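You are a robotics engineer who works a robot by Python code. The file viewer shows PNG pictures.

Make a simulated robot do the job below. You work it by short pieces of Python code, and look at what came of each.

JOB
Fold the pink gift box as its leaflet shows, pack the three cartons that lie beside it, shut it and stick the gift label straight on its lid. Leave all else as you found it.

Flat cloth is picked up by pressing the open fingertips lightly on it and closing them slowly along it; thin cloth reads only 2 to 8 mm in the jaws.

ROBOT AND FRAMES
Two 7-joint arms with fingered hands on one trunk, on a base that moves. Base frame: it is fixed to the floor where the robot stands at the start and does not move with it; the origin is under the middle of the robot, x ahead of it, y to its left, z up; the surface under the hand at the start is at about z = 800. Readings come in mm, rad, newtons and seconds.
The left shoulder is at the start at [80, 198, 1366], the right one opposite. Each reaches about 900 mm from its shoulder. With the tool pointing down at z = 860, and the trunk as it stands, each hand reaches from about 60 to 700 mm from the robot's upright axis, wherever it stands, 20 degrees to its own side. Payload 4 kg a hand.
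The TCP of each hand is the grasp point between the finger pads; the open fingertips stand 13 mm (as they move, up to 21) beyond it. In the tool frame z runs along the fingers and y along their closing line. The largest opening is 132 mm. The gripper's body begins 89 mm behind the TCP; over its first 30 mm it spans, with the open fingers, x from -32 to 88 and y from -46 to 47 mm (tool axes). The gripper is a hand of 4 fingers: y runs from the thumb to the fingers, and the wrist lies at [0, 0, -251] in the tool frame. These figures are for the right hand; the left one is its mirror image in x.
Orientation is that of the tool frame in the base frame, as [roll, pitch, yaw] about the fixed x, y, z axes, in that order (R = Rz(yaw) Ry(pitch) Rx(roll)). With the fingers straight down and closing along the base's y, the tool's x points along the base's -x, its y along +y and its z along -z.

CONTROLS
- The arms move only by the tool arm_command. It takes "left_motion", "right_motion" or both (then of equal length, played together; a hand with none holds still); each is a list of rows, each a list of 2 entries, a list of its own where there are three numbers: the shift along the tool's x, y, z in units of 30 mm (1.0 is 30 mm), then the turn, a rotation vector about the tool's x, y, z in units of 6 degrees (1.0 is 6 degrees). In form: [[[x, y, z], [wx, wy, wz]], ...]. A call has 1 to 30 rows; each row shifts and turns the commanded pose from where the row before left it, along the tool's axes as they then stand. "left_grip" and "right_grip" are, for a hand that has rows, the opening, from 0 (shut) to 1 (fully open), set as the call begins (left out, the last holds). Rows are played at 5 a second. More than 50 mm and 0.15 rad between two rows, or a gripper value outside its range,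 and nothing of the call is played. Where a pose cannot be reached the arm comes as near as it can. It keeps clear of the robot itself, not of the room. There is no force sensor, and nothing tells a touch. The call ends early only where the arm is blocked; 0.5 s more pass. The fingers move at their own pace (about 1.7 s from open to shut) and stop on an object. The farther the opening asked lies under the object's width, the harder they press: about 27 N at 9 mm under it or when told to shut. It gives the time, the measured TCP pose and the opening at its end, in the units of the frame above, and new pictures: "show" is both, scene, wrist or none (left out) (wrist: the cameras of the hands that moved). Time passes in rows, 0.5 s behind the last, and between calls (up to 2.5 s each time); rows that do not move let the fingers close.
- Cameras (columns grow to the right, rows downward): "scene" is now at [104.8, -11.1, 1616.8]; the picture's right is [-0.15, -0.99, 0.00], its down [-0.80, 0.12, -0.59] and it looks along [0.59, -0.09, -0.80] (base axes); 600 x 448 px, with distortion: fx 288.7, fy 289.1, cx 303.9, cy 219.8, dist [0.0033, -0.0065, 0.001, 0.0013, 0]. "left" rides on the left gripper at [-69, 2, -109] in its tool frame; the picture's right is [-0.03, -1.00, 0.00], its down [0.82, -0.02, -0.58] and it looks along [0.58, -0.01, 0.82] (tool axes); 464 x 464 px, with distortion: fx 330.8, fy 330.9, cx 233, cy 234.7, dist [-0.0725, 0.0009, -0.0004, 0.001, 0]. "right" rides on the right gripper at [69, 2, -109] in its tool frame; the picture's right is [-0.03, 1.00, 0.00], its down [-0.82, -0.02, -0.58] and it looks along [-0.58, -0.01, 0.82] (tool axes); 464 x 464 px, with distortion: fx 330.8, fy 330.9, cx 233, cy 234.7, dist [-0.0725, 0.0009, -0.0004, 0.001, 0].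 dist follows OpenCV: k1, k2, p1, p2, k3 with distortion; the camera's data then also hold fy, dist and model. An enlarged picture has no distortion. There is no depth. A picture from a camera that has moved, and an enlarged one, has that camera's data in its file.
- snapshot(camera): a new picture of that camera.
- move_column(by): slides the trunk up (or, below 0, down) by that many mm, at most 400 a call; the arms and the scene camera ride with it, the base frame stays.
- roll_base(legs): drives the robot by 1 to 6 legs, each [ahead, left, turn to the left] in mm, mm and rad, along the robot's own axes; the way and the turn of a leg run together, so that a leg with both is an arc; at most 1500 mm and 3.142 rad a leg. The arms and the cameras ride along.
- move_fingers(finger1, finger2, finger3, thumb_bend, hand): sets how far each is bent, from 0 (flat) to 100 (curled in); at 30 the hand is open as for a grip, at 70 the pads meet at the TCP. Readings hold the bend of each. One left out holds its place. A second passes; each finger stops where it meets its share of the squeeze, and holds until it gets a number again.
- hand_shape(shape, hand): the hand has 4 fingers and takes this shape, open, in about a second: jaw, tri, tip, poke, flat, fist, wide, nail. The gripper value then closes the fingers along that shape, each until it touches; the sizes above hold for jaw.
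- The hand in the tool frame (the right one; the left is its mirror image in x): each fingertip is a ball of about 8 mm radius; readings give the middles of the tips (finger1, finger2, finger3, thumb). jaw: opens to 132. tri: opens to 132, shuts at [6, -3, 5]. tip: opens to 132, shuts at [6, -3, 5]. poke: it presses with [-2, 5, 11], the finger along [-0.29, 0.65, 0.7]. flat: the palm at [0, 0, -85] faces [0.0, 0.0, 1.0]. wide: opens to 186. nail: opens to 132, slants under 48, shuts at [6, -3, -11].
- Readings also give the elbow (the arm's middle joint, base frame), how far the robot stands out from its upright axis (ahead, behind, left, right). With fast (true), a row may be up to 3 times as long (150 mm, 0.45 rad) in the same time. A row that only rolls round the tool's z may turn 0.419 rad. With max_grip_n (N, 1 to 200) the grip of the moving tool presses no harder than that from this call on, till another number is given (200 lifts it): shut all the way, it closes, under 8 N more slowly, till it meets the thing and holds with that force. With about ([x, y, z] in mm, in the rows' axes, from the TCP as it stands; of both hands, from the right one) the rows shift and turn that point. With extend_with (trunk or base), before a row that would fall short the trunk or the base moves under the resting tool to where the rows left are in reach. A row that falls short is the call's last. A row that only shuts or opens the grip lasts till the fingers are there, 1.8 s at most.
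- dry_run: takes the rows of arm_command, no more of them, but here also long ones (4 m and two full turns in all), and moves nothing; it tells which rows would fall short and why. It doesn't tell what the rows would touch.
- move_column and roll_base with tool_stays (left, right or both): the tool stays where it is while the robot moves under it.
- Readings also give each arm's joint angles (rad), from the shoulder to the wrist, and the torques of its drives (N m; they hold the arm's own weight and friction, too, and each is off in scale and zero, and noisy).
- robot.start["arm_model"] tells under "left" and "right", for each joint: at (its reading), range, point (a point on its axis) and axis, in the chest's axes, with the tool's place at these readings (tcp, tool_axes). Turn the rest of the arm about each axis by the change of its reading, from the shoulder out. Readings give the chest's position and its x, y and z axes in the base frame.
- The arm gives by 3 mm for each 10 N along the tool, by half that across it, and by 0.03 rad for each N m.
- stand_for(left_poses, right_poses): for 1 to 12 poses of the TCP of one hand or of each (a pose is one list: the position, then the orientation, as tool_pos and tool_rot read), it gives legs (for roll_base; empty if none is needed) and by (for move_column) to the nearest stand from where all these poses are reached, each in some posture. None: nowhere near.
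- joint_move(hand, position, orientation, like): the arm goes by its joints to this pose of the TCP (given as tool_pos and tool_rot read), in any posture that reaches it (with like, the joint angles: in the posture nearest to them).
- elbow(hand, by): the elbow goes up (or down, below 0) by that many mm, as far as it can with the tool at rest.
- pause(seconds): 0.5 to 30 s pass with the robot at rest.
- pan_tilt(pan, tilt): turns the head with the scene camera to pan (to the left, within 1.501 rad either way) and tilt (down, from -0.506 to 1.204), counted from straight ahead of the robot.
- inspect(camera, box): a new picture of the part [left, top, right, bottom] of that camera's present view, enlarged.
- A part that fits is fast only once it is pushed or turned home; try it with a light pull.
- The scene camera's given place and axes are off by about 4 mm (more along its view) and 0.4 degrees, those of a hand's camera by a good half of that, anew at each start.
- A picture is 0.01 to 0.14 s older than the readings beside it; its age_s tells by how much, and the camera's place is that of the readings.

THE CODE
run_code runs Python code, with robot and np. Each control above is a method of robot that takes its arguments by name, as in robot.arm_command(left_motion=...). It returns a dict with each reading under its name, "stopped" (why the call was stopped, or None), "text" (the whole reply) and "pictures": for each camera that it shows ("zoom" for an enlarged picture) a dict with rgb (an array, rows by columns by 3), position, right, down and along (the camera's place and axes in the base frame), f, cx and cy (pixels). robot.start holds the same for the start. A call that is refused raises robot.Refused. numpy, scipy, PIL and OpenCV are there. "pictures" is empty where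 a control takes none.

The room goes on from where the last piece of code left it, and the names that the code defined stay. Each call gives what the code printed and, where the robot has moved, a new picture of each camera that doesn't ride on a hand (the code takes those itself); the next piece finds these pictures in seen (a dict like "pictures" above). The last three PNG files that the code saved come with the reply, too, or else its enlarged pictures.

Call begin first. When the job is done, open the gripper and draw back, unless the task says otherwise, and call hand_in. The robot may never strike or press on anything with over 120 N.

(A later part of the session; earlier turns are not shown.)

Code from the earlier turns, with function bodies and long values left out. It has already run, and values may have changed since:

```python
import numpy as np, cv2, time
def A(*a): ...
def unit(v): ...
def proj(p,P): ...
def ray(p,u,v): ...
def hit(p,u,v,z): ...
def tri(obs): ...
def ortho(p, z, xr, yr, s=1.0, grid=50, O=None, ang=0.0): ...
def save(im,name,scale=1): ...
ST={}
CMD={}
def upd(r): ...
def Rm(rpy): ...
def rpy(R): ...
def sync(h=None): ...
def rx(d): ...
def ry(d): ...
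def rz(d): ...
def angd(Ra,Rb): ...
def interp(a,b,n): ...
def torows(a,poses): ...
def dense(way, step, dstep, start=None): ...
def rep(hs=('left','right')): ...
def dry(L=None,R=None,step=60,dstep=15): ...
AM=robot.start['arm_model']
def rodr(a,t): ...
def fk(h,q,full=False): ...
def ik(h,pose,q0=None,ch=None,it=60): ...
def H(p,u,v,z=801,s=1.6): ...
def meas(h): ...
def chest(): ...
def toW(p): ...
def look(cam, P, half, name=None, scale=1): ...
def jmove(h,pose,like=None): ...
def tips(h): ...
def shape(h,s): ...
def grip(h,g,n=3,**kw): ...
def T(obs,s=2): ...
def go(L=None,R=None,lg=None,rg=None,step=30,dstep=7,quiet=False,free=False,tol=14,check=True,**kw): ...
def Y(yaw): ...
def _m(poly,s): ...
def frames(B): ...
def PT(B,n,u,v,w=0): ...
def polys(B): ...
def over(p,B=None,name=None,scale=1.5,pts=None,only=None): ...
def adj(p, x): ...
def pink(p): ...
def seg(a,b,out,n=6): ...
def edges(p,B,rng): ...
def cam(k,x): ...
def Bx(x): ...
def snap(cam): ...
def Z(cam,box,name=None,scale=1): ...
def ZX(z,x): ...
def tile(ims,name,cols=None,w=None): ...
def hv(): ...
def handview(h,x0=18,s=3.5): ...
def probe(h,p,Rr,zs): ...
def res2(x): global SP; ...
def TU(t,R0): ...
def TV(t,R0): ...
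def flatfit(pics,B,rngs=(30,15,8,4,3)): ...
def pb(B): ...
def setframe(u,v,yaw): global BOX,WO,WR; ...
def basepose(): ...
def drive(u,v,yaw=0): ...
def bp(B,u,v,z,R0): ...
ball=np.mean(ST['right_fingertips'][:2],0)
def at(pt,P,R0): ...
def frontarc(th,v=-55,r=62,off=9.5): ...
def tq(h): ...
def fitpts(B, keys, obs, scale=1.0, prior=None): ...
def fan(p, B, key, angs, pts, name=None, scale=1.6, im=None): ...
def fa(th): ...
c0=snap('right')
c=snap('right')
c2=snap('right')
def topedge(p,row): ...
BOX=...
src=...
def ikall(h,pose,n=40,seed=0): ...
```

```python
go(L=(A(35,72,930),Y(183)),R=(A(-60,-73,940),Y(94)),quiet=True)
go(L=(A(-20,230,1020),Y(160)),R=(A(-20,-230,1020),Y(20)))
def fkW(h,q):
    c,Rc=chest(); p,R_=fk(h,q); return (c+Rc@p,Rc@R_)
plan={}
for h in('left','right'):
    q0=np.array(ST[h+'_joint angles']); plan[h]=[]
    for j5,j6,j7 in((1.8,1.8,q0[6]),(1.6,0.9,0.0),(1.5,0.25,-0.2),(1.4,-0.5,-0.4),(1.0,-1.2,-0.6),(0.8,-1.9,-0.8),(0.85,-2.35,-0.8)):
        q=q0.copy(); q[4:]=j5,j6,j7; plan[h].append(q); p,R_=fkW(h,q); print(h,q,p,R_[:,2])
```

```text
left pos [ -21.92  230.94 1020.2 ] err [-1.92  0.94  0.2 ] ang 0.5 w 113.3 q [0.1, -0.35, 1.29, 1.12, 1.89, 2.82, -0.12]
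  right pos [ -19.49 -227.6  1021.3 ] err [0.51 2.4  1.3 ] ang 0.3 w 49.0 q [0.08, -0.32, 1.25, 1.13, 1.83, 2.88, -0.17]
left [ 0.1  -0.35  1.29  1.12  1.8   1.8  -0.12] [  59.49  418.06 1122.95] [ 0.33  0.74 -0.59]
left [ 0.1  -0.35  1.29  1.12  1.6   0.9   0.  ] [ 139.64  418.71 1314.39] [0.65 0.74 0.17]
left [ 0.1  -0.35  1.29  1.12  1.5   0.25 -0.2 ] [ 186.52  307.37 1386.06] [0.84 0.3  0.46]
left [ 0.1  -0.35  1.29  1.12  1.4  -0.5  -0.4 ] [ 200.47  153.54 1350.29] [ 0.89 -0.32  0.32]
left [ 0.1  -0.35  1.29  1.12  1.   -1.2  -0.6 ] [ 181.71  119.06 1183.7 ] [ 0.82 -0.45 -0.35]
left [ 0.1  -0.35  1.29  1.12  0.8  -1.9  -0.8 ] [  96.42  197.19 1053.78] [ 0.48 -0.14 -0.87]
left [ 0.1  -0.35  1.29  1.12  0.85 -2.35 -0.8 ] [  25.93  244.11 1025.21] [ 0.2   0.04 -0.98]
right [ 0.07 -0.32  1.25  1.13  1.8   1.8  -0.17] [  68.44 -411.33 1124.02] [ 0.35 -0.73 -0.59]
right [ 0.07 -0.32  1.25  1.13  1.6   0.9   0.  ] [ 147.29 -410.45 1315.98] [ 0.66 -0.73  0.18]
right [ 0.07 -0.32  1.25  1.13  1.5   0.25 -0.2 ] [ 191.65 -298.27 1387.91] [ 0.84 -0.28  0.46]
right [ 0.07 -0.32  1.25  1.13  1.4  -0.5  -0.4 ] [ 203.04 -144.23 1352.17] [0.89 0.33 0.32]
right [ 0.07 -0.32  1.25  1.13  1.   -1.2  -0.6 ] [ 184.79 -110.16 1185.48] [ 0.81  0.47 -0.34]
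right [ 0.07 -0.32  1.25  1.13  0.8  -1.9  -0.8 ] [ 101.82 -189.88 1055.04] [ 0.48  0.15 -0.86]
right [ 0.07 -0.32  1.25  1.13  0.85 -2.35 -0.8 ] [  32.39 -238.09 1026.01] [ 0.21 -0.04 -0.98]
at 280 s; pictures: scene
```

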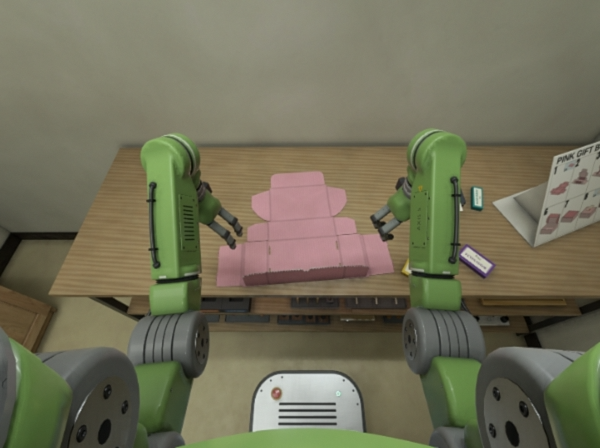

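```python
b=look('scene',(50,0,820),330); over(b,BOX,'a.png')
for h in('left','right'):
    for q in plan[h]:
        jmove(h,fkW(h,q),q)
```

```text
left pos [  60.66  418.01 1122.9 ] err [ 1.17 -0.05 -0.05] ang 0.4 w 113.4 q [0.1, -0.23, 1.04, 1.32, 1.76, 1.89, -0.23]
  left pos [ 140.51  419.95 1313.9 ] err [ 0.61  1.14 -0.32] ang 0.2 w 113.4 q [0.1, -0.17, 0.93, 1.42, 1.7, 0.94, -0.17]
  left pos [ 188.03  306.89 1385.6 ] err [ 1.14 -0.62 -0.22] ang 0.0 w 113.4 q [0.1, -0.26, 1.09, 1.29, 1.8, 0.26, -0.51]
  left pos [ 201.22  154.68 1350.8 ] err [0.62 1.2  0.51] ang 0.4 w 113.4 q [0.1, -0.4, 1.37, 1.05, 1.48, -0.48, -0.5]
  left pos [ 181.08  117.96 1183.3 ] err [-0.81 -0.31 -1.53] ang 0.2 w 113.4 q [0.1, -0.41, 1.41, 1.01, 1.01, -1.16, -0.65]
  left pos [  98.54  196.98 1051.3 ] err [ 0.89  0.49 -1.12] ang 0.2 w 113.4 q [0.1, -0.39, 1.39, 1.05, 0.8, -1.89, -0.81]
  left pos [  26.81  244.14 1013.1 ] err [0.78 0.21 0.09] ang 0.3 w 113.4 q [0.1, -0.39, 1.37, 1.06, 0.84, -2.33, -0.81]
  right pos [  69.5  -410.15 1105.  ] err [-0.74  0.83 -0.06] ang 0.2 w 49.0 q [0.07, -0.29, 1.19, 1.18, 1.79, 1.82, -0.19]
  right pos [ 148.36 -410.63 1299.  ] err [ 0.74  0.11 -0.15] ang 0.1 w 49.0 q [0.07, -0.28, 1.16, 1.2, 1.61, 0.9, -0.02]
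  right pos [ 191.34 -298.99 1377.5 ] err [-0.41  0.09 -1.15] ang 0.2 w 49.0 q [0.07, -0.31, 1.22, 1.16, 1.5, 0.26, -0.21]
  right pos [ 203.   -144.72 1347.7 ] err [-0.55  0.28  0.05] ang 0.4 w 49.0 q [0.07, -0.31, 1.23, 1.16, 1.37, -0.5, -0.36]
  right pos [ 185.26 -111.6  1178.  ] err [ 0.18 -0.91 -3.12] ang 0.2 w 49.0 q [0.08, -0.33, 1.26, 1.12, 1.0, -1.2, -0.61]
  right pos [ 100.87 -190.55 1050.6 ] err [-1.33 -0.01  0.04] ang 0.3 w 49.0 q [0.08, -0.35, 1.32, 1.08, 0.79, -1.88, -0.82]
  right pos [  30.52 -239.44 1018.2 ] err [-2.16 -0.5  -1.71] ang 0.2 w 49.0 q [0.08, -0.36, 1.36, 1.05, 0.83, -2.32, -0.82]
at 302 s; pictures: scene, a.png
```

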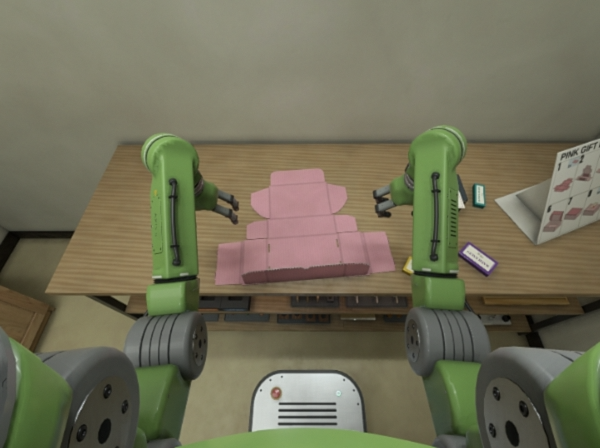

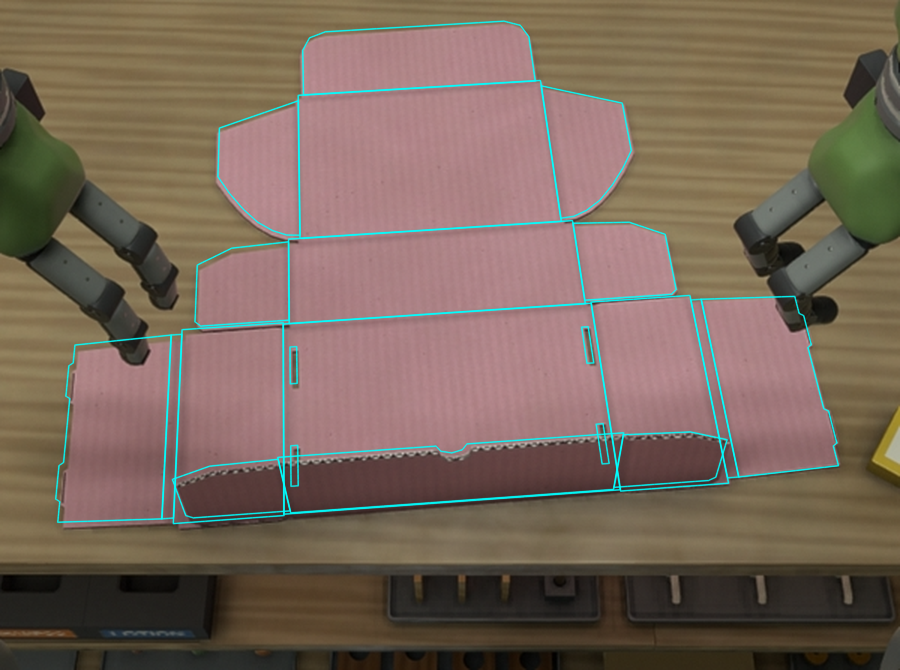

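```python
BOX=flatfit([b],BOX,(4,3,3)); print(chest()[0],ST['trunk travel left (down, up)'])
setframe(BOX['u'],BOX['v'],BOX['yaw']); print(pb(BOX),basepose())
def probeR(yawf,tau=20,roll=0):
    z=rz(yawf)@A(0,-np.cos(np.radians(tau)),-np.sin(np.radians(tau))); return ZX(z,(0,0,-1))@rz(roll)
qn=[0,0,0.7,1.1,0.8,-2.0,-1.5]
for bu,bz in((-490,1374),(-450,1374),(-450,1320),(-410,1374),(-410,1320)):
    ch=(A(bu,0,bz),np.eye(3)); print('---',bu,bz)
    for nm,h,pose in(('pinch','right',(A(-72,0,855),Y(90))),('lift','right',(A(-72,0,955),TU(25,Y(90)))),('ins','left',(A(215,110,835),probeR(30))),('ins2','left',(A(215,110,835),probeR(45))),('90','left',(A(110,110,950),probeR(0))),('140','left',(A(-20,110,940),probeR(0)))):
        q,e=ik(h,pose,qn,ch,200); print(nm,q,round(e,3))
```

```text
{'u': 1.5, 'v': 2.4, 'z': 802.2, 'yaw': 4.5, 'front': 97.0} [120]
[-485.64   -2.67 1377.3 ] [-796.0, 44.0]
{'u': 0.0, 'v': 0.0, 'z': 802.2, 'yaw': 0.0, 'front': 97.0} (np.float64(-493.68874187175646), np.float64(36.06406545039393), np.float64(-4.656089764427836))
--- -490 1374
pinch [-0.53 -0.19  0.73  1.22  0.78 -2.2  -1.84] 0.0
lift [-0.7  -0.47  0.83  1.67  0.43 -2.08 -1.81] 0.0
ins [ 0.22  0.99 -0.29  0.16  1.83 -1.27 -0.27] 0.143
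ins2 [ 0.17  0.82 -0.23  0.3   1.93 -1.02 -0.32] 0.009
90 [ 0.28  1.22 -0.33  0.08  1.76 -1.94 -0.03] 0.0
140 [ 0.36 -0.13  1.25  0.1   1.89 -2.2   0.31] 0.0
--- -450 1374
pinch [-0.58 -0.32  0.77  1.32  0.79 -2.22 -1.77] 0.0
lift [-0.8  -0.59  0.85  1.76  0.41 -2.1  -1.72] 0.0
ins [ 0.24  0.8  -0.22  0.36  1.8  -1.34 -0.16] 0.098
ins2 [ 0.19  0.32  0.54  0.07  1.91 -1.04 -0.27] 0.0
90 [ 0.3   0.4   0.74  0.06  1.85 -2.11  0.26] 0.0
140 [ 0.4  -0.34  1.43  0.11  1.9  -2.25  0.31] 0.0
--- -450 1320
pinch [-0.58 -0.38  0.94  1.34  0.94 -2.44 -1.62] 0.0
lift [-0.8  -0.6   1.    1.77  0.54 -2.33 -1.62] 0.0
ins [ 0.24  0.49  0.49  0.06  1.78 -1.37 -0.06] 0.001
ins2 [ 0.19  0.05  0.91  0.16  1.75 -1.05 -0.02] 0.001
90 [ 0.3   0.26  1.    0.08  1.93 -2.2   0.45] 0.0
140 [ 0.4  -0.46  1.61  0.17  1.99 -2.34  0.49] 0.0
--- -410 1374
pinch [-0.65 -0.45  0.81  1.42  0.79 -2.23 -1.7 ] 0.0
lift [-0.91 -0.69  0.87  1.83  0.39 -2.13 -1.59] 0.0
ins [ 0.27  0.49  0.34  0.07  1.83 -1.37 -0.21] 0.0
ins2 [ 0.21  0.02  0.76  0.24  1.83 -1.06 -0.15] 0.001
90 [ 0.32  0.13  1.02  0.07  1.88 -2.16  0.31] 0.0
140 [ 0.45 -0.54  1.58  0.13  1.89 -2.29  0.29] 0.0
--- -410 1320
pinch [-0.65 -0.51  0.99  1.43  0.95 -2.45 -1.54] 0.0
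lift [-0.91 -0.72  1.03  1.84  0.53 -2.36 -1.5 ] 0.0
ins [ 0.27  0.18  0.84  0.06  1.77 -1.41 -0.01] 0.0
ins2 [ 0.21 -0.18  0.97  0.43  1.69 -1.08  0.1 ] 0.001
90 [ 0.32  0.02  1.23  0.11  1.96 -2.25  0.5 ] 0.0
140 [ 0.45 -0.67  1.61  0.45  2.08 -2.47  0.61] 0.0
at 302 s; pictures: none, as the robot has not moved
```

```python
drive(-420,15,0)
upd(robot.move_column(by=-35)); upd(robot.pause(seconds=0.5)); sync()
shape('right','jaw')
go(L=(A(60,290,980),Y(180)),R=(A(-60,-100,950),Y(60)),lg=0,rg=0.3,free=True)
go(R=(A(-68,0,915),Y(90)),free=True)
c=snap('right'); b=look('scene',(50,0,820),330)
tile([over(c,BOX),over(b,BOX)],'a.png',w=560)
```

```text
stopped None
base [-416.8   16.5   -0. ]
right jaw 126.8 [30.0, 31.0, 30.0, 32.0] [[17.5, 74.0, 5.6], [-17.8, 74.2, 5.7], [-19.4, -74.6, 4.8], [18.6, -73.4, 5.4]]
  left pos [ 60.86 289.58 980.6 ] err [ 0.86 -0.42  0.6 ] ang 0.1 w 36.4 q [0.19, -0.38, 1.52, 0.81, 1.02, -2.54, -0.75]
  right pos [ -58.65 -100.74  951.4 ] err [ 1.35 -0.74  1.4 ] ang 0.4 w 39.9 q [-0.29, -0.88, 1.46, 1.39, 1.04, -2.57, -1.28]
  right pos [-68.23   0.   914.7 ] err [-0.23  0.   -0.3 ] ang 0.3 w 39.9 q [-0.6, -0.65, 1.27, 1.31, 1.0, -2.52, -1.54]
at 312 s; pictures: scene, a.png
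```

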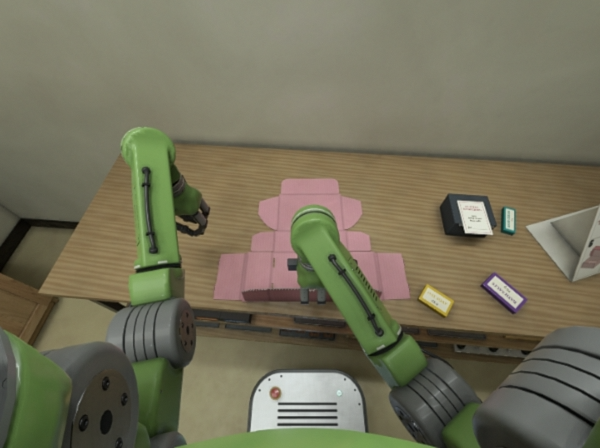

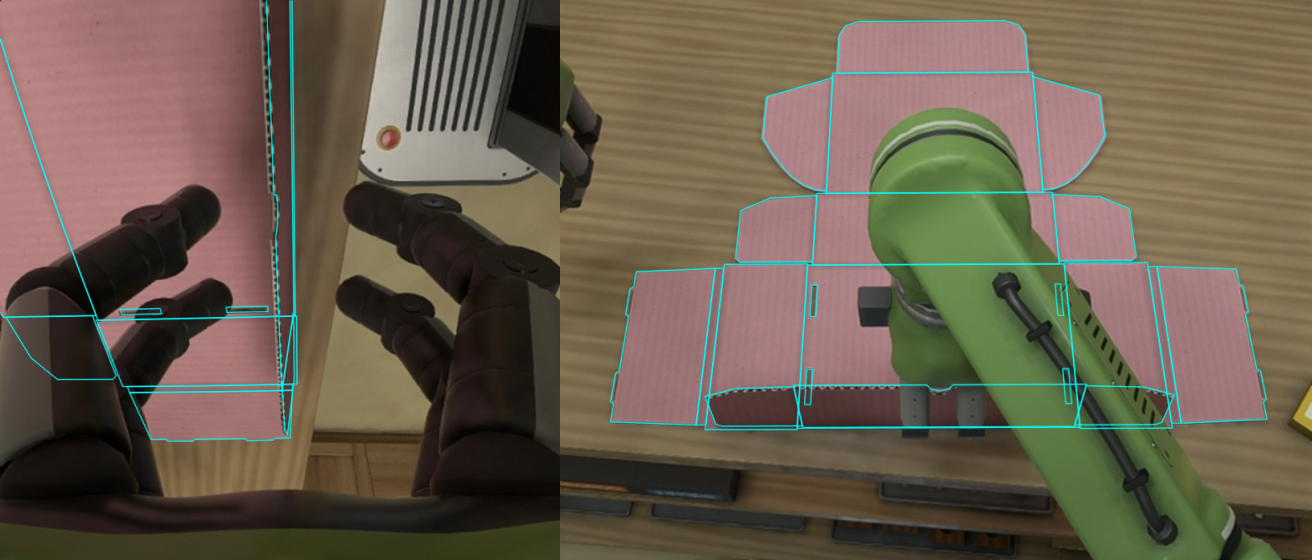

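```python
go(R=(A(-69,0,850),TU(-3,Y(90))),step=12)
grip('right',0,8); print(ST['right_width'],ST['right_fingertips'])
go(R=[(A(-69,0,880),TU(5,Y(90))),(A(-65,0,950),TU(25,Y(90)))],step=8,dstep=3); print(ST['right_width'])
go(L=(A(200,260,880),probeR(30,25)),free=True)
c=snap('left'); b=look('scene',(50,0,860),380)
tile([c,b],'a.png',w=600)
```

```text
right pos [-68.96   0.72 851.  ] err [0.04 0.72 1.  ] ang 0.3 w 39.9 q [-0.58, -0.54, 1.06, 1.28, 0.89, -2.33, -1.69]
0.3 [[18.0, 7.1, 4.2], [-17.5, 7.1, 3.6], [-18.1, -5.5, 3.9], [18.1, -5.6, 3.9]]
  right pos [-64.49   1.13 949.5 ] err [ 0.51  1.13 -0.5 ] ang 0.1 w 0.3 q [-0.84, -0.79, 1.05, 1.78, 0.43, -2.16, -1.66]
0.3
  left pos [200.58 259.76 878.3 ] err [ 0.58 -0.24 -1.7 ] ang 0.2 w 0.1 q [0.53, 0.26, 0.84, 0.15, 1.68, -1.73, 0.24]
at 325 s; pictures: scene, a.png
```

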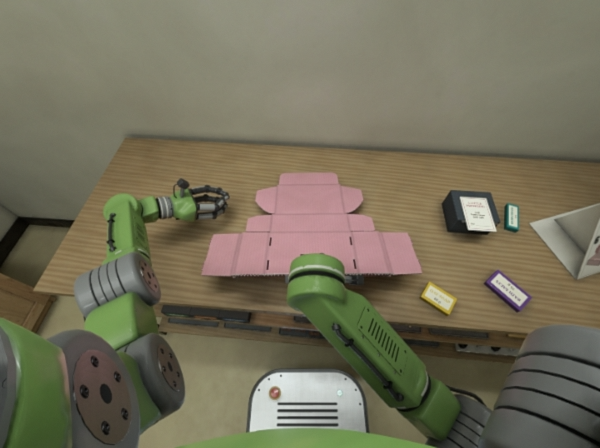

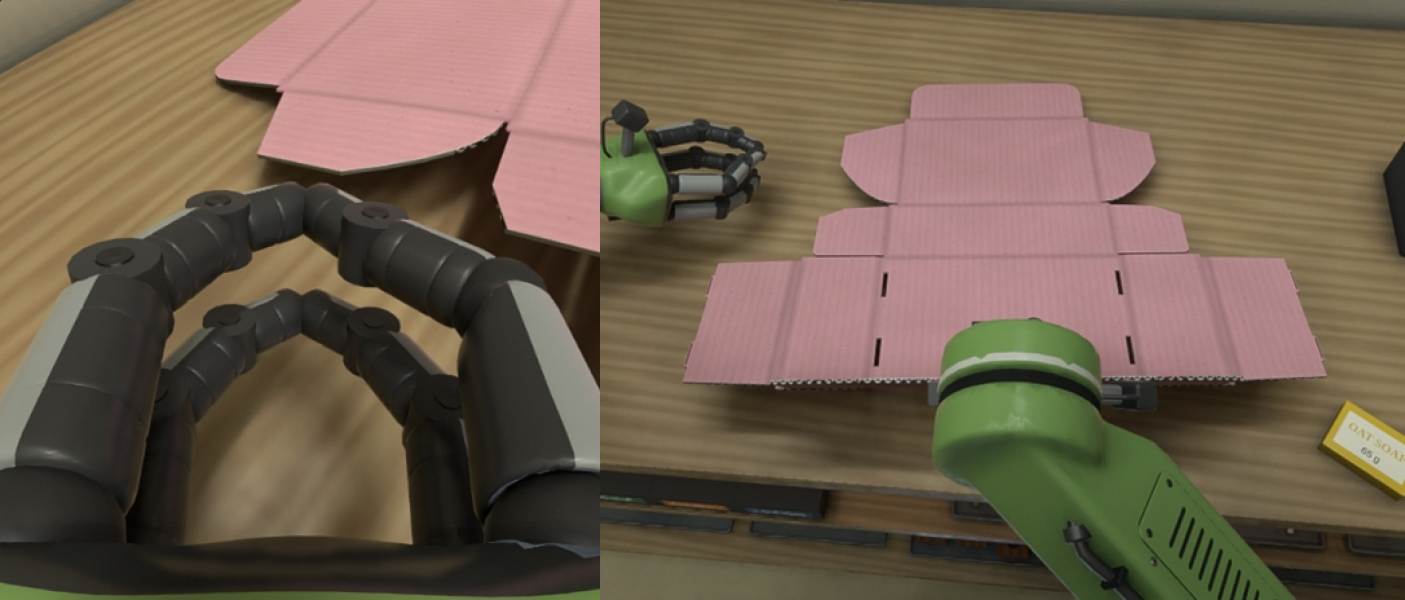

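```python
s1_=600/464; s2_=600/b['rgb'].shape[0]
obs=[(c,'dustL',(266,169.5),(258,154),s1_),(c,'dustL',(216,169.5),(342,171),s1_),(c,'lid',(154,103.5),(505,124),s1_),(c,'beL',(146,157),(492,183),s1_),(c,'beL',(132.5,183.5),(505,232),s1_),
(b,'inL',(69,272.5),(117,263),s2_),(b,'inL',(-69,272.5),(84,382),s2_),(b,'inR',(69,-272.5),(683,258),s2_),(b,'inR',(-69,-272.5),(726,376),s2_),(b,'dustL',(266,169.5),(246,136),s2_),(b,'dustR',(266,-169.5),(550,133),s2_)]
B2=fitpts(dict(BOX,z=880,pitch=10),['u','v','z','yaw','pitch','roll','back'],obs)
for n,q in(('dustL',(266,169.5)),('dustL',(216,169.5)),('lid',(154,103.5)),('beL',(132.5,183.5)),('beL',(80,183.5)),('tuck',(366,0)),('floor',(-75,0))): print(n,PT(B2,n,*q))
```

```text
{'u': 20.1, 'v': 0.0, 'z': 886.3, 'yaw': 0.7, 'pitch': 14.2, 'roll': 0.8, 'back': 0.8} res [-0.2  0.1 -2.4 -0.1 -1.  -3.  -0.8  1.6  1.1 -0.2  0.5  1.3 -1.3  1.2  1.3  1.5  3.1  0.6  0.3  0.3 -2.7  1.2]
dustL [276.48 173.64 826.24]
dustL [227.84 172.86 837.79]
lid [168.36 105.91 851.18]
beL [146.43 185.56 857.27]
beL [ 95.36 184.74 869.4 ]
tuck [375.91   5.73 800.75]
floor [-52.58  -1.16 904.72]
at 325 s; pictures: none, as the robot has not moved
```

```python
go(R=[(A(-50,0,1005),TU(17,Y(90)))],step=8,dstep=3); print(ST['right_width'])
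go(L=(A(125,235,838),probeR(15,17)),step=15,free=True)
c=snap('left'); b=look('scene',(50,0,860),380)
B2=dict(B2,u=32,z=932,pitch=21.5)
tile([over(c,B2),over(b,B2)],'a.png',w=600)
```

```text
right pos [ -47.89   -1.26 1004.8 ] err [ 2.11 -1.26 -0.2 ] ang 0.2 w 0.3 q [-0.71, -0.84, 1.5, 1.5, 0.77, -2.49, -1.55]
0.3
  left pos [124.21 234.88 838.3 ] err [-0.79 -0.12  0.3 ] ang 0.3 w 0.1 q [0.57, 0.45, 0.5, 0.08, 1.85, -2.05, 0.08]
at 329 s; pictures: scene, a.png
```

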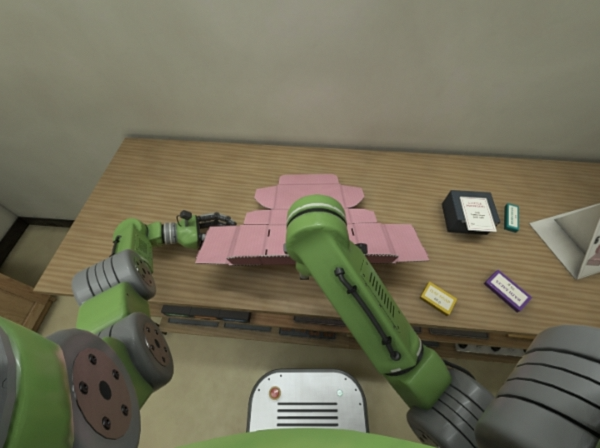

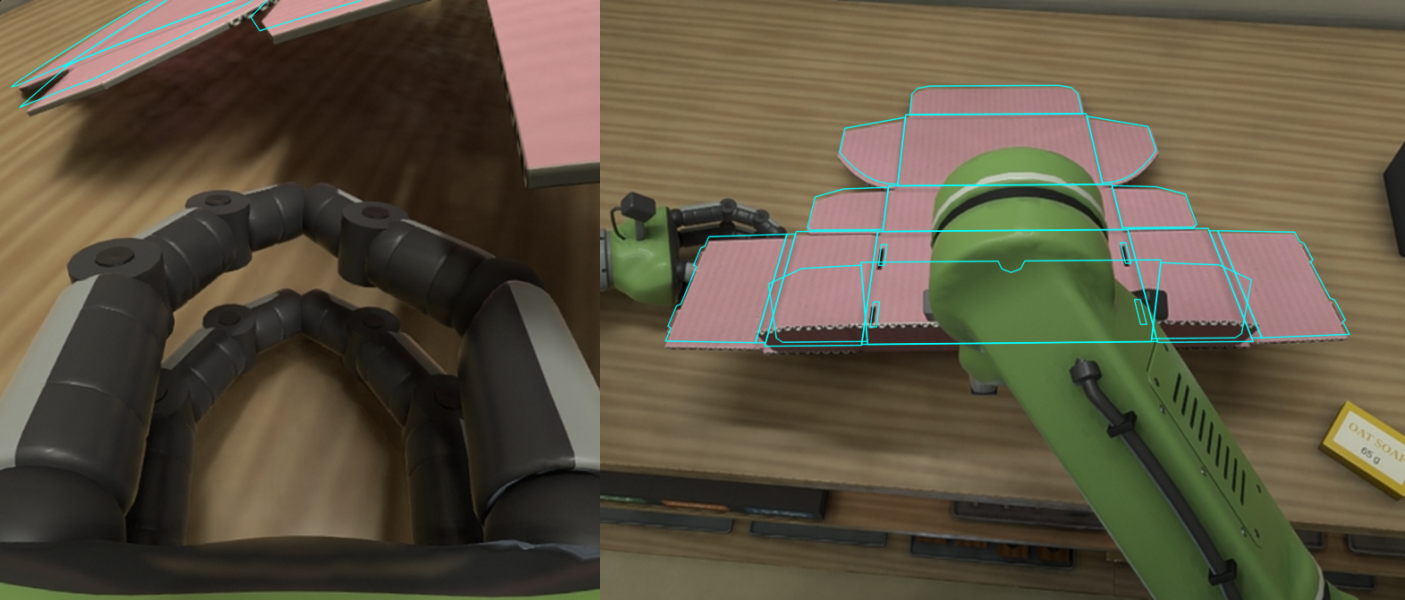

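```python
go(L=(A(178,235,835),probeR(22,17)),step=15)
go(L=(A(185,110,835),probeR(22,17)),step=12)
go(L=(A(200,110,850),probeR(25,17)),R=(A(-55,0,930),TU(17,Y(90))),step=8)
c=snap('left'); b=look('scene',(50,0,860),380)
tile([c,b],'a.png',w=600)
```

```text
left pos [179.6  234.82 835.9 ] err [ 1.6  -0.18  0.9 ] ang 0.5 w 0.1 q [0.52, 0.69, 0.13, 0.18, 1.83, -1.86, 0.0]
  left pos [185.08 108.6  835.9 ] err [ 0.08 -1.4   0.9 ] ang 0.6 w 0.1 q [0.27, 0.24, 0.48, 0.46, 1.83, -1.64, 0.14]
  left pos [199.19 108.58 851.1 ] err [-0.81 -1.42  1.1 ] ang 0.7 w 0.1 q [0.26, 0.21, 0.56, 0.44, 1.82, -1.57, 0.15]
  right pos [-55.36  -2.48 929.9 ] err [-0.36 -2.48 -0.1 ] ang 0.3 w 0.3 q [-0.73, -0.84, 1.29, 1.53, 0.57, -2.2, -1.7]
at 335 s; pictures: scene, a.png
```

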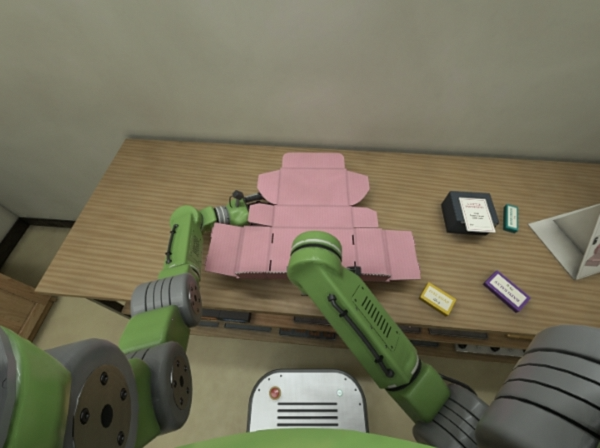

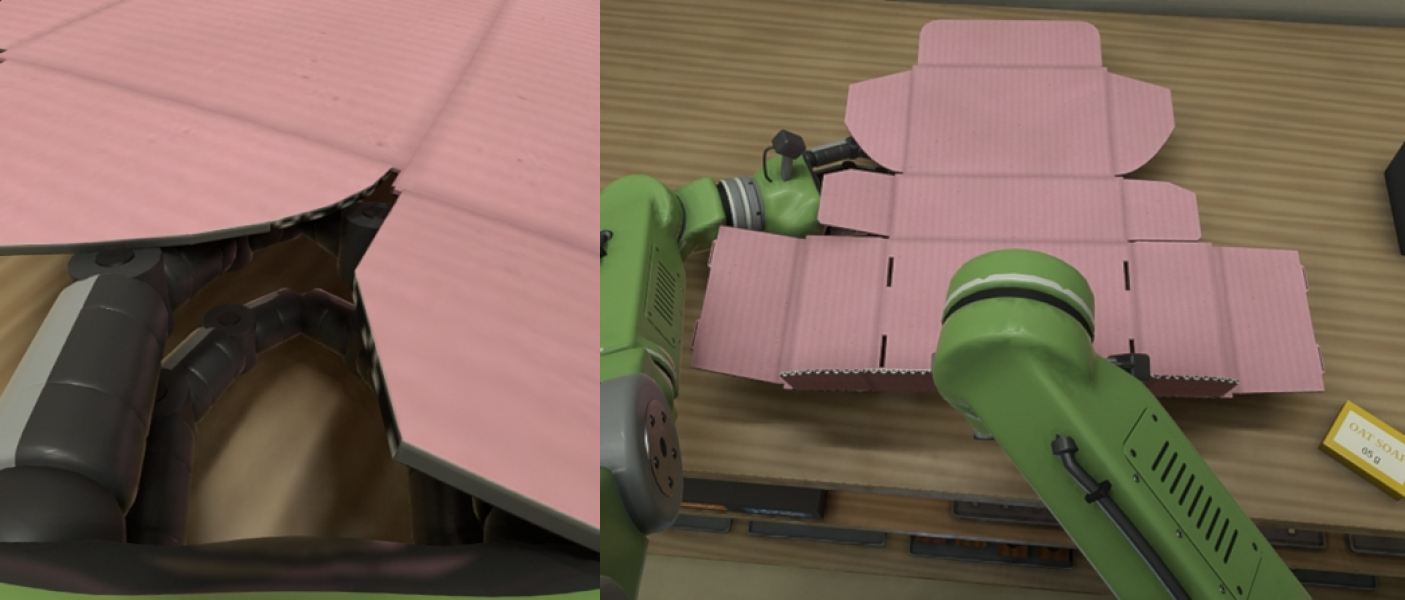

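```python
go(L=(A(215,122,850),probeR(15,17)),R=(A(-55,-15,930),TU(17,Y(90))),step=6)
go(L=(A(225,122,845),probeR(15,19)),R=(A(-62,-15,880),TU(15,Y(90))),step=8)
c=snap('left'); b=look('scene',(50,0,860),380)
tile([c,b],'a.png',w=600)
```

```text
left pos [215.74 122.26 851.4 ] err [0.74 0.26 1.4 ] ang 0.3 w 0.1 q [0.28, 0.74, 0.18, 0.08, 1.84, -1.72, -0.03]
  right pos [-54.62 -14.58 930.8 ] err [0.38 0.42 0.8 ] ang 0.1 w 0.3 q [-0.69, -0.92, 1.37, 1.54, 0.58, -2.18, -1.75]
  left pos [223.86 121.68 845.  ] err [-1.14 -0.32  0.  ] ang 0.3 w 0.1 q [0.27, 0.83, -0.08, 0.32, 1.79, -1.71, 0.04]
  right pos [-62.09 -14.75 880.9 ] err [-0.09  0.25  0.9 ] ang 0.2 w 0.3 q [-0.68, -0.88, 1.25, 1.5, 0.52, -2.04, -1.8]
at 338 s; pictures: scene, a.png
```

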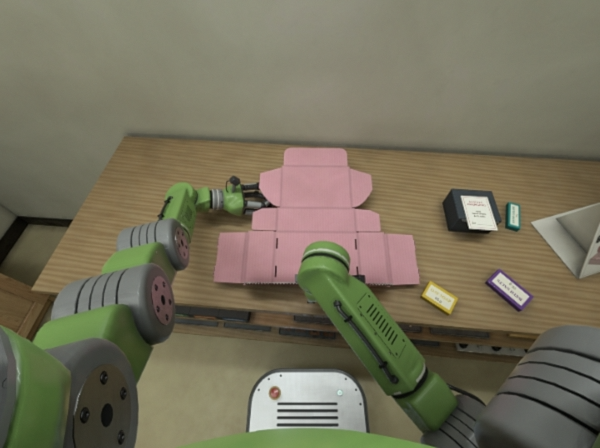

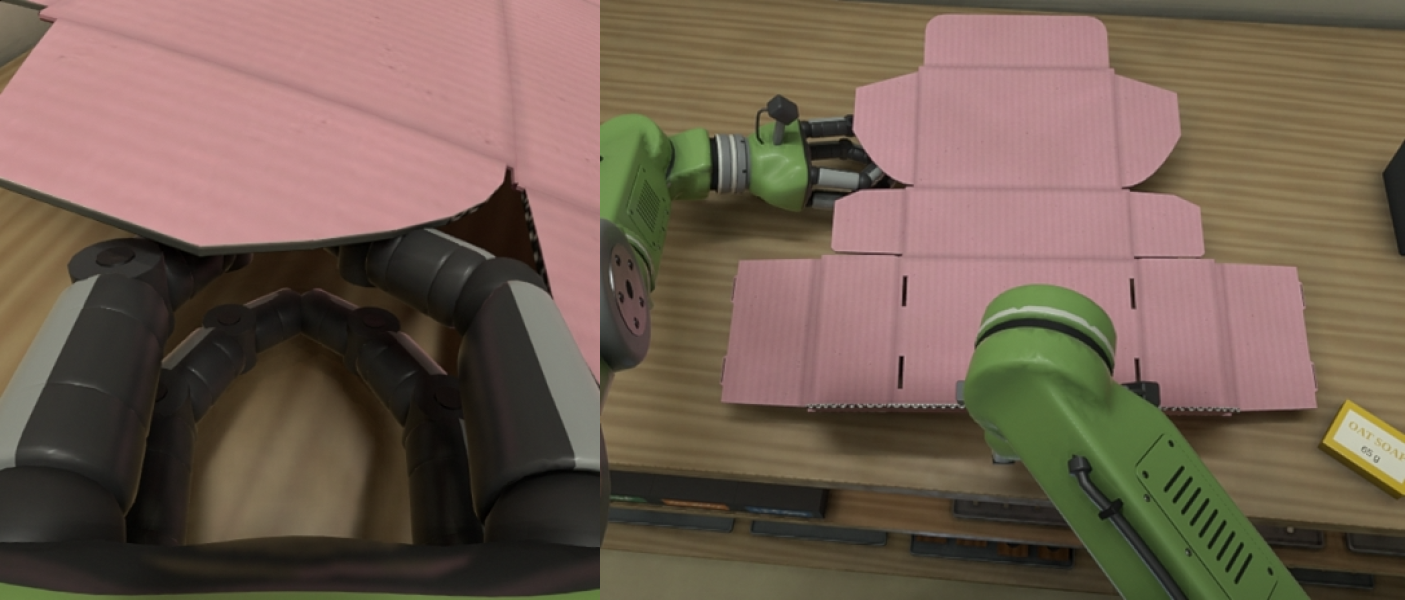

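```python
go(L=(A(225,112,845),probeR(18,19)),R=(A(-72,-15,846),TU(12,Y(90))),step=5)
grip('right',0.35,6)
go(R=[(A(-85,-15,905),TU(10,Y(90))),(A(-10,-5,915),Y(90))],step=15)
grip('right',0.2,4)
c=snap('right'); b=look('scene',(50,0,860),380)
tile([over(c,dict(BOX,v=-15,front=70)),over(b,dict(BOX,v=-15,front=70))],'a.png',w=600)
```

```text
left pos [225.81 112.45 846.6 ] err [0.81 0.45 1.6 ] ang 0.0 w 0.1 q [0.25, 0.6, 0.12, 0.47, 1.79, -1.67, 0.16]
  right pos [-71.63 -13.25 846.1 ] err [0.37 1.75 0.1 ] ang 0.2 w 0.3 q [-0.68, -0.85, 1.2, 1.45, 0.52, -2.0, -1.82]
  right pos [ -8.8   -5.11 915.3 ] err [ 1.2  -0.11  0.3 ] ang 0.2 w 44.9 q [-0.5, -0.55, 1.47, 0.96, 0.92, -2.41, -1.72]
at 348 s; pictures: scene, a.png
```

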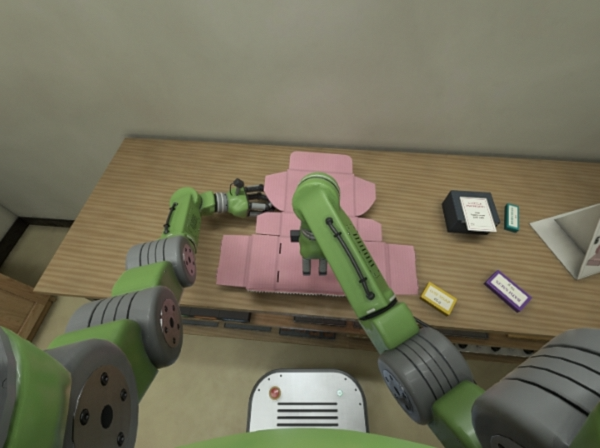

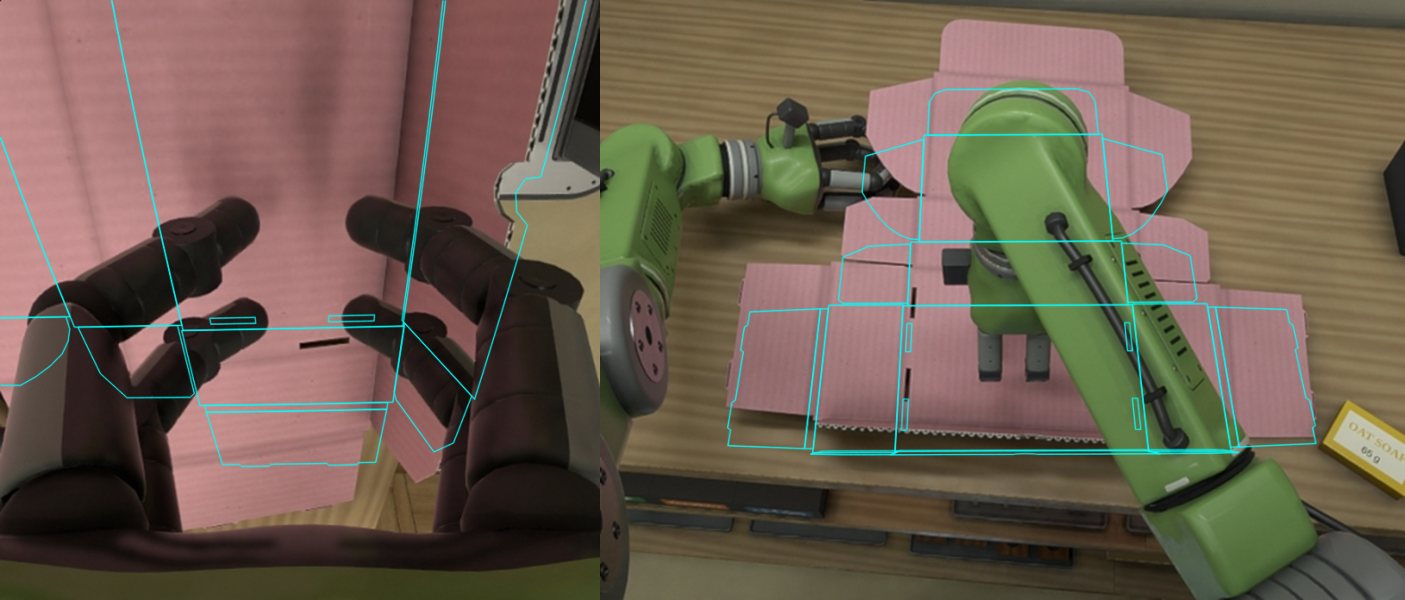

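```python
go(L=(A(225,100,846),probeR(18,19)),R=(A(15,5,850),Y(90)),step=10)
go(L=(A(225,92,848),probeR(18,19)),R=(A(15,5,809),Y(90)),step=5)
c=snap('left'); b=look('scene',(50,0,860),380)
tile([c,b],'a.png',w=600); print(tq('right'))
```

```text
left pos [225.48 100.76 846.9 ] err [0.48 0.76 0.9 ] ang 0.1 w 0.1 q [0.23, 0.59, 0.14, 0.43, 1.78, -1.64, 0.13]
  right pos [ 15.06   5.45 849.8 ] err [ 0.06  0.45 -0.2 ] ang 0.2 w 26.3 q [-0.49, -0.36, 1.21, 0.91, 0.77, -2.18, -1.88]
  left pos [223.65  92.99 849.9 ] err [-1.35  0.99  1.9 ] ang 0.1 w 0.1 q [0.22, 0.56, 0.17, 0.45, 1.78, -1.62, 0.14]
  right pos [ 16.33   5.42 817.3 ] err [1.33 0.42 8.3 ] ang 0.4 w 27.1 q [-0.49, -0.32, 1.1, 0.9, 0.7, -2.06, -1.95]
[-1.23  4.64  6.47  1.94]
at 352 s; pictures: scene, a.png
```

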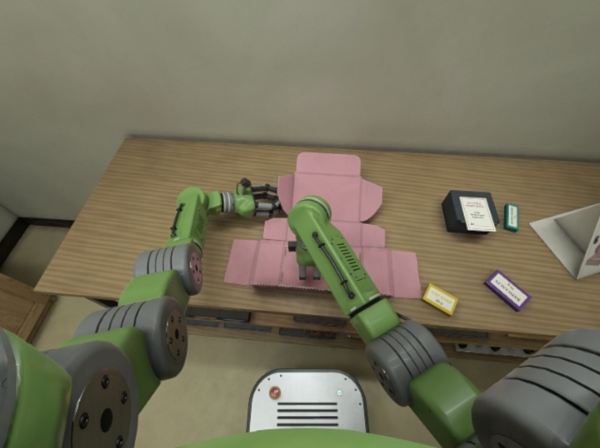

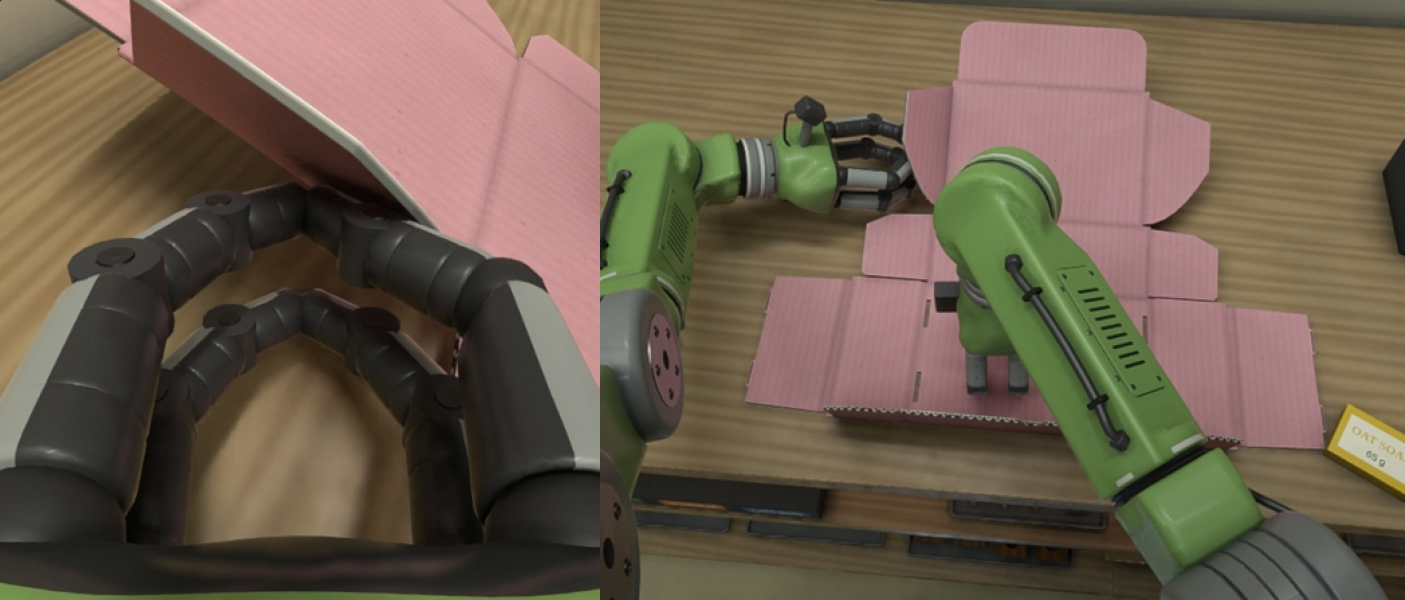

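```python
obs=[(c,'dustL',(216,169.5),(358,148),s1_),(c,'lid',(296,103.5),(119,48),s1_),(c,'lid',(151,-103.5),(520,57),s1_),
(b,'inL',(69,272.5),(176,277),s2_),(b,'inL',(-69,272.5),(146,403),s2_),(b,'inR',(69,-272.5),(708,314),s2_),(b,'inR',(-69,-272.5),(722,448),s2_),(b,'dustR',(266,-169.5),(610,123),s2_),(b,'dustL',(266,169.5),(307,91),s2_),(b,'lid',(296,103.5),(353,81),s2_),(b,'lid',(296,-103.5),(549,93),s2_),(b,'lid',(151,-103.5),(543,225),s2_),(b,'floor',(40,109.5),(327,313),s2_),(b,'floor',(-40,109.5),(318,387),s2_),(b,'feL',(-132.5,183.5),(225,410),s2_)]
BOX=fitpts(dict(BOX,back=15,dustL=40,front=70),['u','v','yaw','back','lid','dustL','inL','front'],obs)
for q in((154,103.5),(215,103.5),(296,103.5)): print(PT(BOX,'lid',*q))
print(tips('left'))
```

```text
{'u': 14.6, 'v': -31.5, 'yaw': -4.5, 'back': 21.5, 'lid': 2.2, 'dustL': 49.3, 'inL': 3.8, 'front': 78.2} res [-1.8 -1.3  2.8 -1.1 -1.3  2.1 -1.9  0.2 -2.3  1.5 -0.3  0.1  4.1  0.7 -1.4 -1.  -1.  -0.  -0.3 -0.3 -2.1 -1.6 -1.4  0.2  0.3  1.4  0.1  2.2 -0.8 -0.1]
[170.3   60.09 831.17]
[225.97  55.72 855.72]
[299.89  49.92 888.33]
[[230.87  84.05 865.02]
 [226.79  95.23 830.3 ]
 [218.81  92.95 831.04]
 [222.41  81.94 865.45]]
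at 352 s; pictures: none, as the robot has not moved
```

```python
def BW(B,pose): return (rz(B['yaw'])@pose[0]+A(B['u'],B['v'],0),rz(B['yaw'])@pose[1])
def backprobe(phi,r=150,v=75,rollmax=95,inpl=None,tau=19):
    f=np.radians(phi); er=A(np.cos(f),0,np.sin(f)); n=A(-np.sin(f),0,np.cos(f))
    g=np.radians(min(phi,rollmax)); n2=A(-np.sin(g),0,np.cos(g)); e2=A(np.cos(g),0,np.sin(g))
    inpl=np.interp(phi,[20,45,80,140],[18,10,-10,-25]) if inpl is None else inpl
    z=A(0,-1,0)-n2*np.tan(np.radians(tau))+e2*np.tan(np.radians(inpl))
    return BW(BOX,(A(75,v,801)+r*er-25*n,ZX(z,-n2)))
print(CMD['left'][0],CMD['left'][1][:,2]); 
for f in(25,45,85): p=backprobe(f); print(p[0],p[1][:,2],p[0]-251*p[1][:,2])
way=[(A(228,40,848),probeR(16,19))]+[backprobe(f) for f in range(30,86,5)]
print(dry(L=way))
```

```text
[225.  92. 848.] [ 0.29 -0.9  -0.33]
[241.31  25.93 841.74] [ 0.3  -0.94 -0.17] [165.22 261.24 884.65]
[218.61  27.71 889.39] [ 0.27 -0.96 -0.11] [151.   267.83 917.2 ]
[133.1   34.42 948.25] [ 0.23 -0.95 -0.21] [  75.62  272.88 1001.47]
left hand would fall short: row 4, 5 (row 4: the arm is stretched; short by 7.0 mm and 0.192 rad; another posture of the arm reaches the last pose; with extend_with the robot looks for a place from which the rows are in reach)
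left fingertips at the last pose, as now bent (base frame): [[773.0, 223.0, 953.0], [809.0, 221.0, 952.0], [809.0, 223.0, 943.0], [773.0, 226.0, 944.0]]
at 352 s; pictures: scene
```

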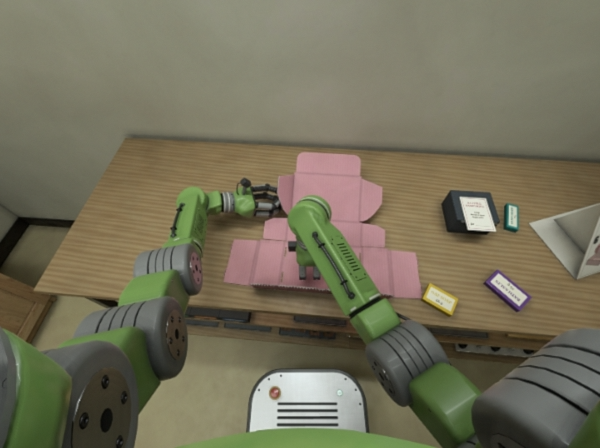

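```python
def backprobe(phi,r=145,v=72,rollmax=95):
    f=np.radians(phi); er=A(np.cos(f),0,np.sin(f)); n=A(-np.sin(f),0,np.cos(f))
    g=np.radians(min(phi,rollmax)); n2=A(-np.sin(g),0,np.cos(g))
    yw=np.interp(phi,[25,50,85,140],[28,27,20,12]); ta=np.interp(phi,[25,50,85,140],[15,12,15,22])
    return BW(BOX,(A(75,v,801)+r*er-25*n,ZX(probeR(yw,ta)[:,2],-n2)))
go(L=[(A(228,45,848),probeR(20,18))],step=6)
go(L=[backprobe(f) for f in range(30,56,5)],step=10)
c0=snap('left')
go(L=[backprobe(f) for f in range(60,86,5)],step=10)
c=snap('left'); b=look('scene',(50,0,900),380)
tile([c0,c,b],'a.png',w=480); print(tq('right'),meas('right')[0])
```

```text
left pos [226.53  43.4  849.4 ] err [-1.47 -1.6   1.4 ] ang 0.5 w 0.1 q [0.12, 0.47, 0.23, 0.53, 1.77, -1.49, 0.16]
  left pos [197.7   26.12 906.4 ] err [-0.63 -0.17  0.96] ang 0.3 w 0.1 q [0.1, 0.2, 0.3, 0.97, 1.82, -1.52, -0.58]
  left pos [131.14  30.32 945.1 ] err [-1.3  -1.14  1.83] ang 0.4 w 0.1 q [0.13, -0.0, 0.4, 1.28, 1.83, -1.76, -0.89]
[-0.58  2.58  5.19  1.82] [ 17.73   6.99 817.2 ]
at 361 s; pictures: scene, a.png
```

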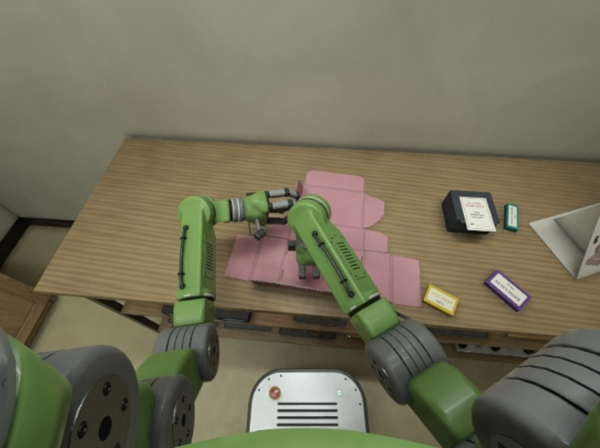

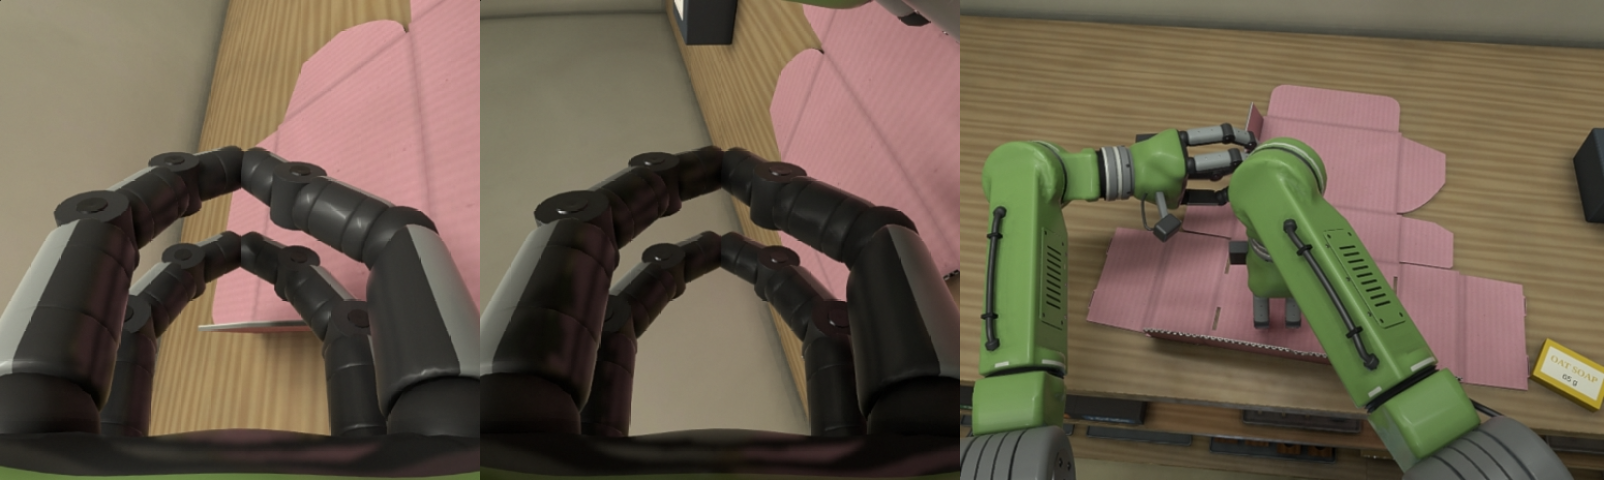

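```python
go(L=[(A(110,150,980),ZX(probeR(20,30)[:,2],(0.7,0,-0.7))),(A(100,200,950),TV(-20,Y(180)))],free=True)
go(R=(A(15,5,900),Y(90)),step=20); go(R=(A(-20,-230,960),Y(60)),free=True)
b=look('scene',(80,-20,830),330); over(b,None,'a.png',1.5)
```

```text
left pos [100.43 200.21 951.7 ] err [0.43 0.21 1.7 ] ang 0.2 w 0.1 q [0.17, -0.0, 0.9, 1.13, 1.66, -2.84, -0.29]
  right pos [ 13.58   6.57 901.3 ] err [-1.42  1.57  1.3 ] ang 0.2 w 27.4 q [-0.49, -0.39, 1.31, 0.92, 0.87, -2.34, -1.78]
right hand would fall short: row 9 (row 9: the arm would meet the robot's body; short by 9.0 mm and 0.017 rad; the last pose is in reach with the trunk moved by 50.0 mm; with extend_with the robot looks for a place from which the rows are in reach)
Traceback (most recent call last):
  File "code60", line 3, in <module>
    go(R=(A(15,5,900),Y(90)),step=20); go(R=(A(-20,-230,960),Y(60)),free=True)
                                       ~~^^^^^^^^^^^^^^^^^^^^^^^^^^^^^^^^^^^^^
RuntimeError: dry run fails (9 rows)
at 366 s; pictures: scene
```

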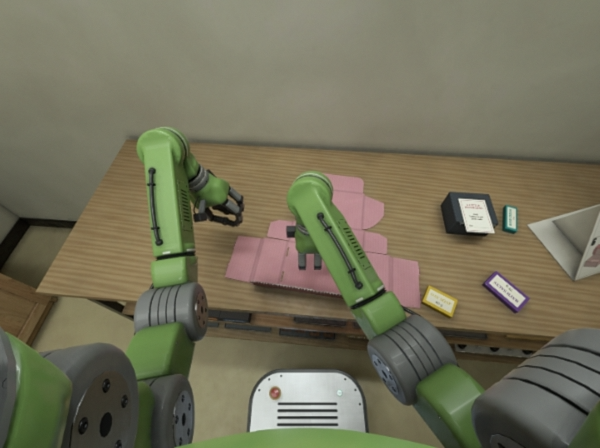

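```python
go(R=(A(70,-250,950),Y(60)),free=True)
b=look('scene',(80,-20,830),330); over(b,None,'a.png',1.5)
```

```text
right pos [  70.93 -250.74  950.4 ] err [ 0.93 -0.74  0.4 ] ang 0.2 w 27.4 q [0.17, -0.34, 1.46, 0.8, 0.96, -2.46, -1.83]
at 369 s; pictures: scene, a.png
```

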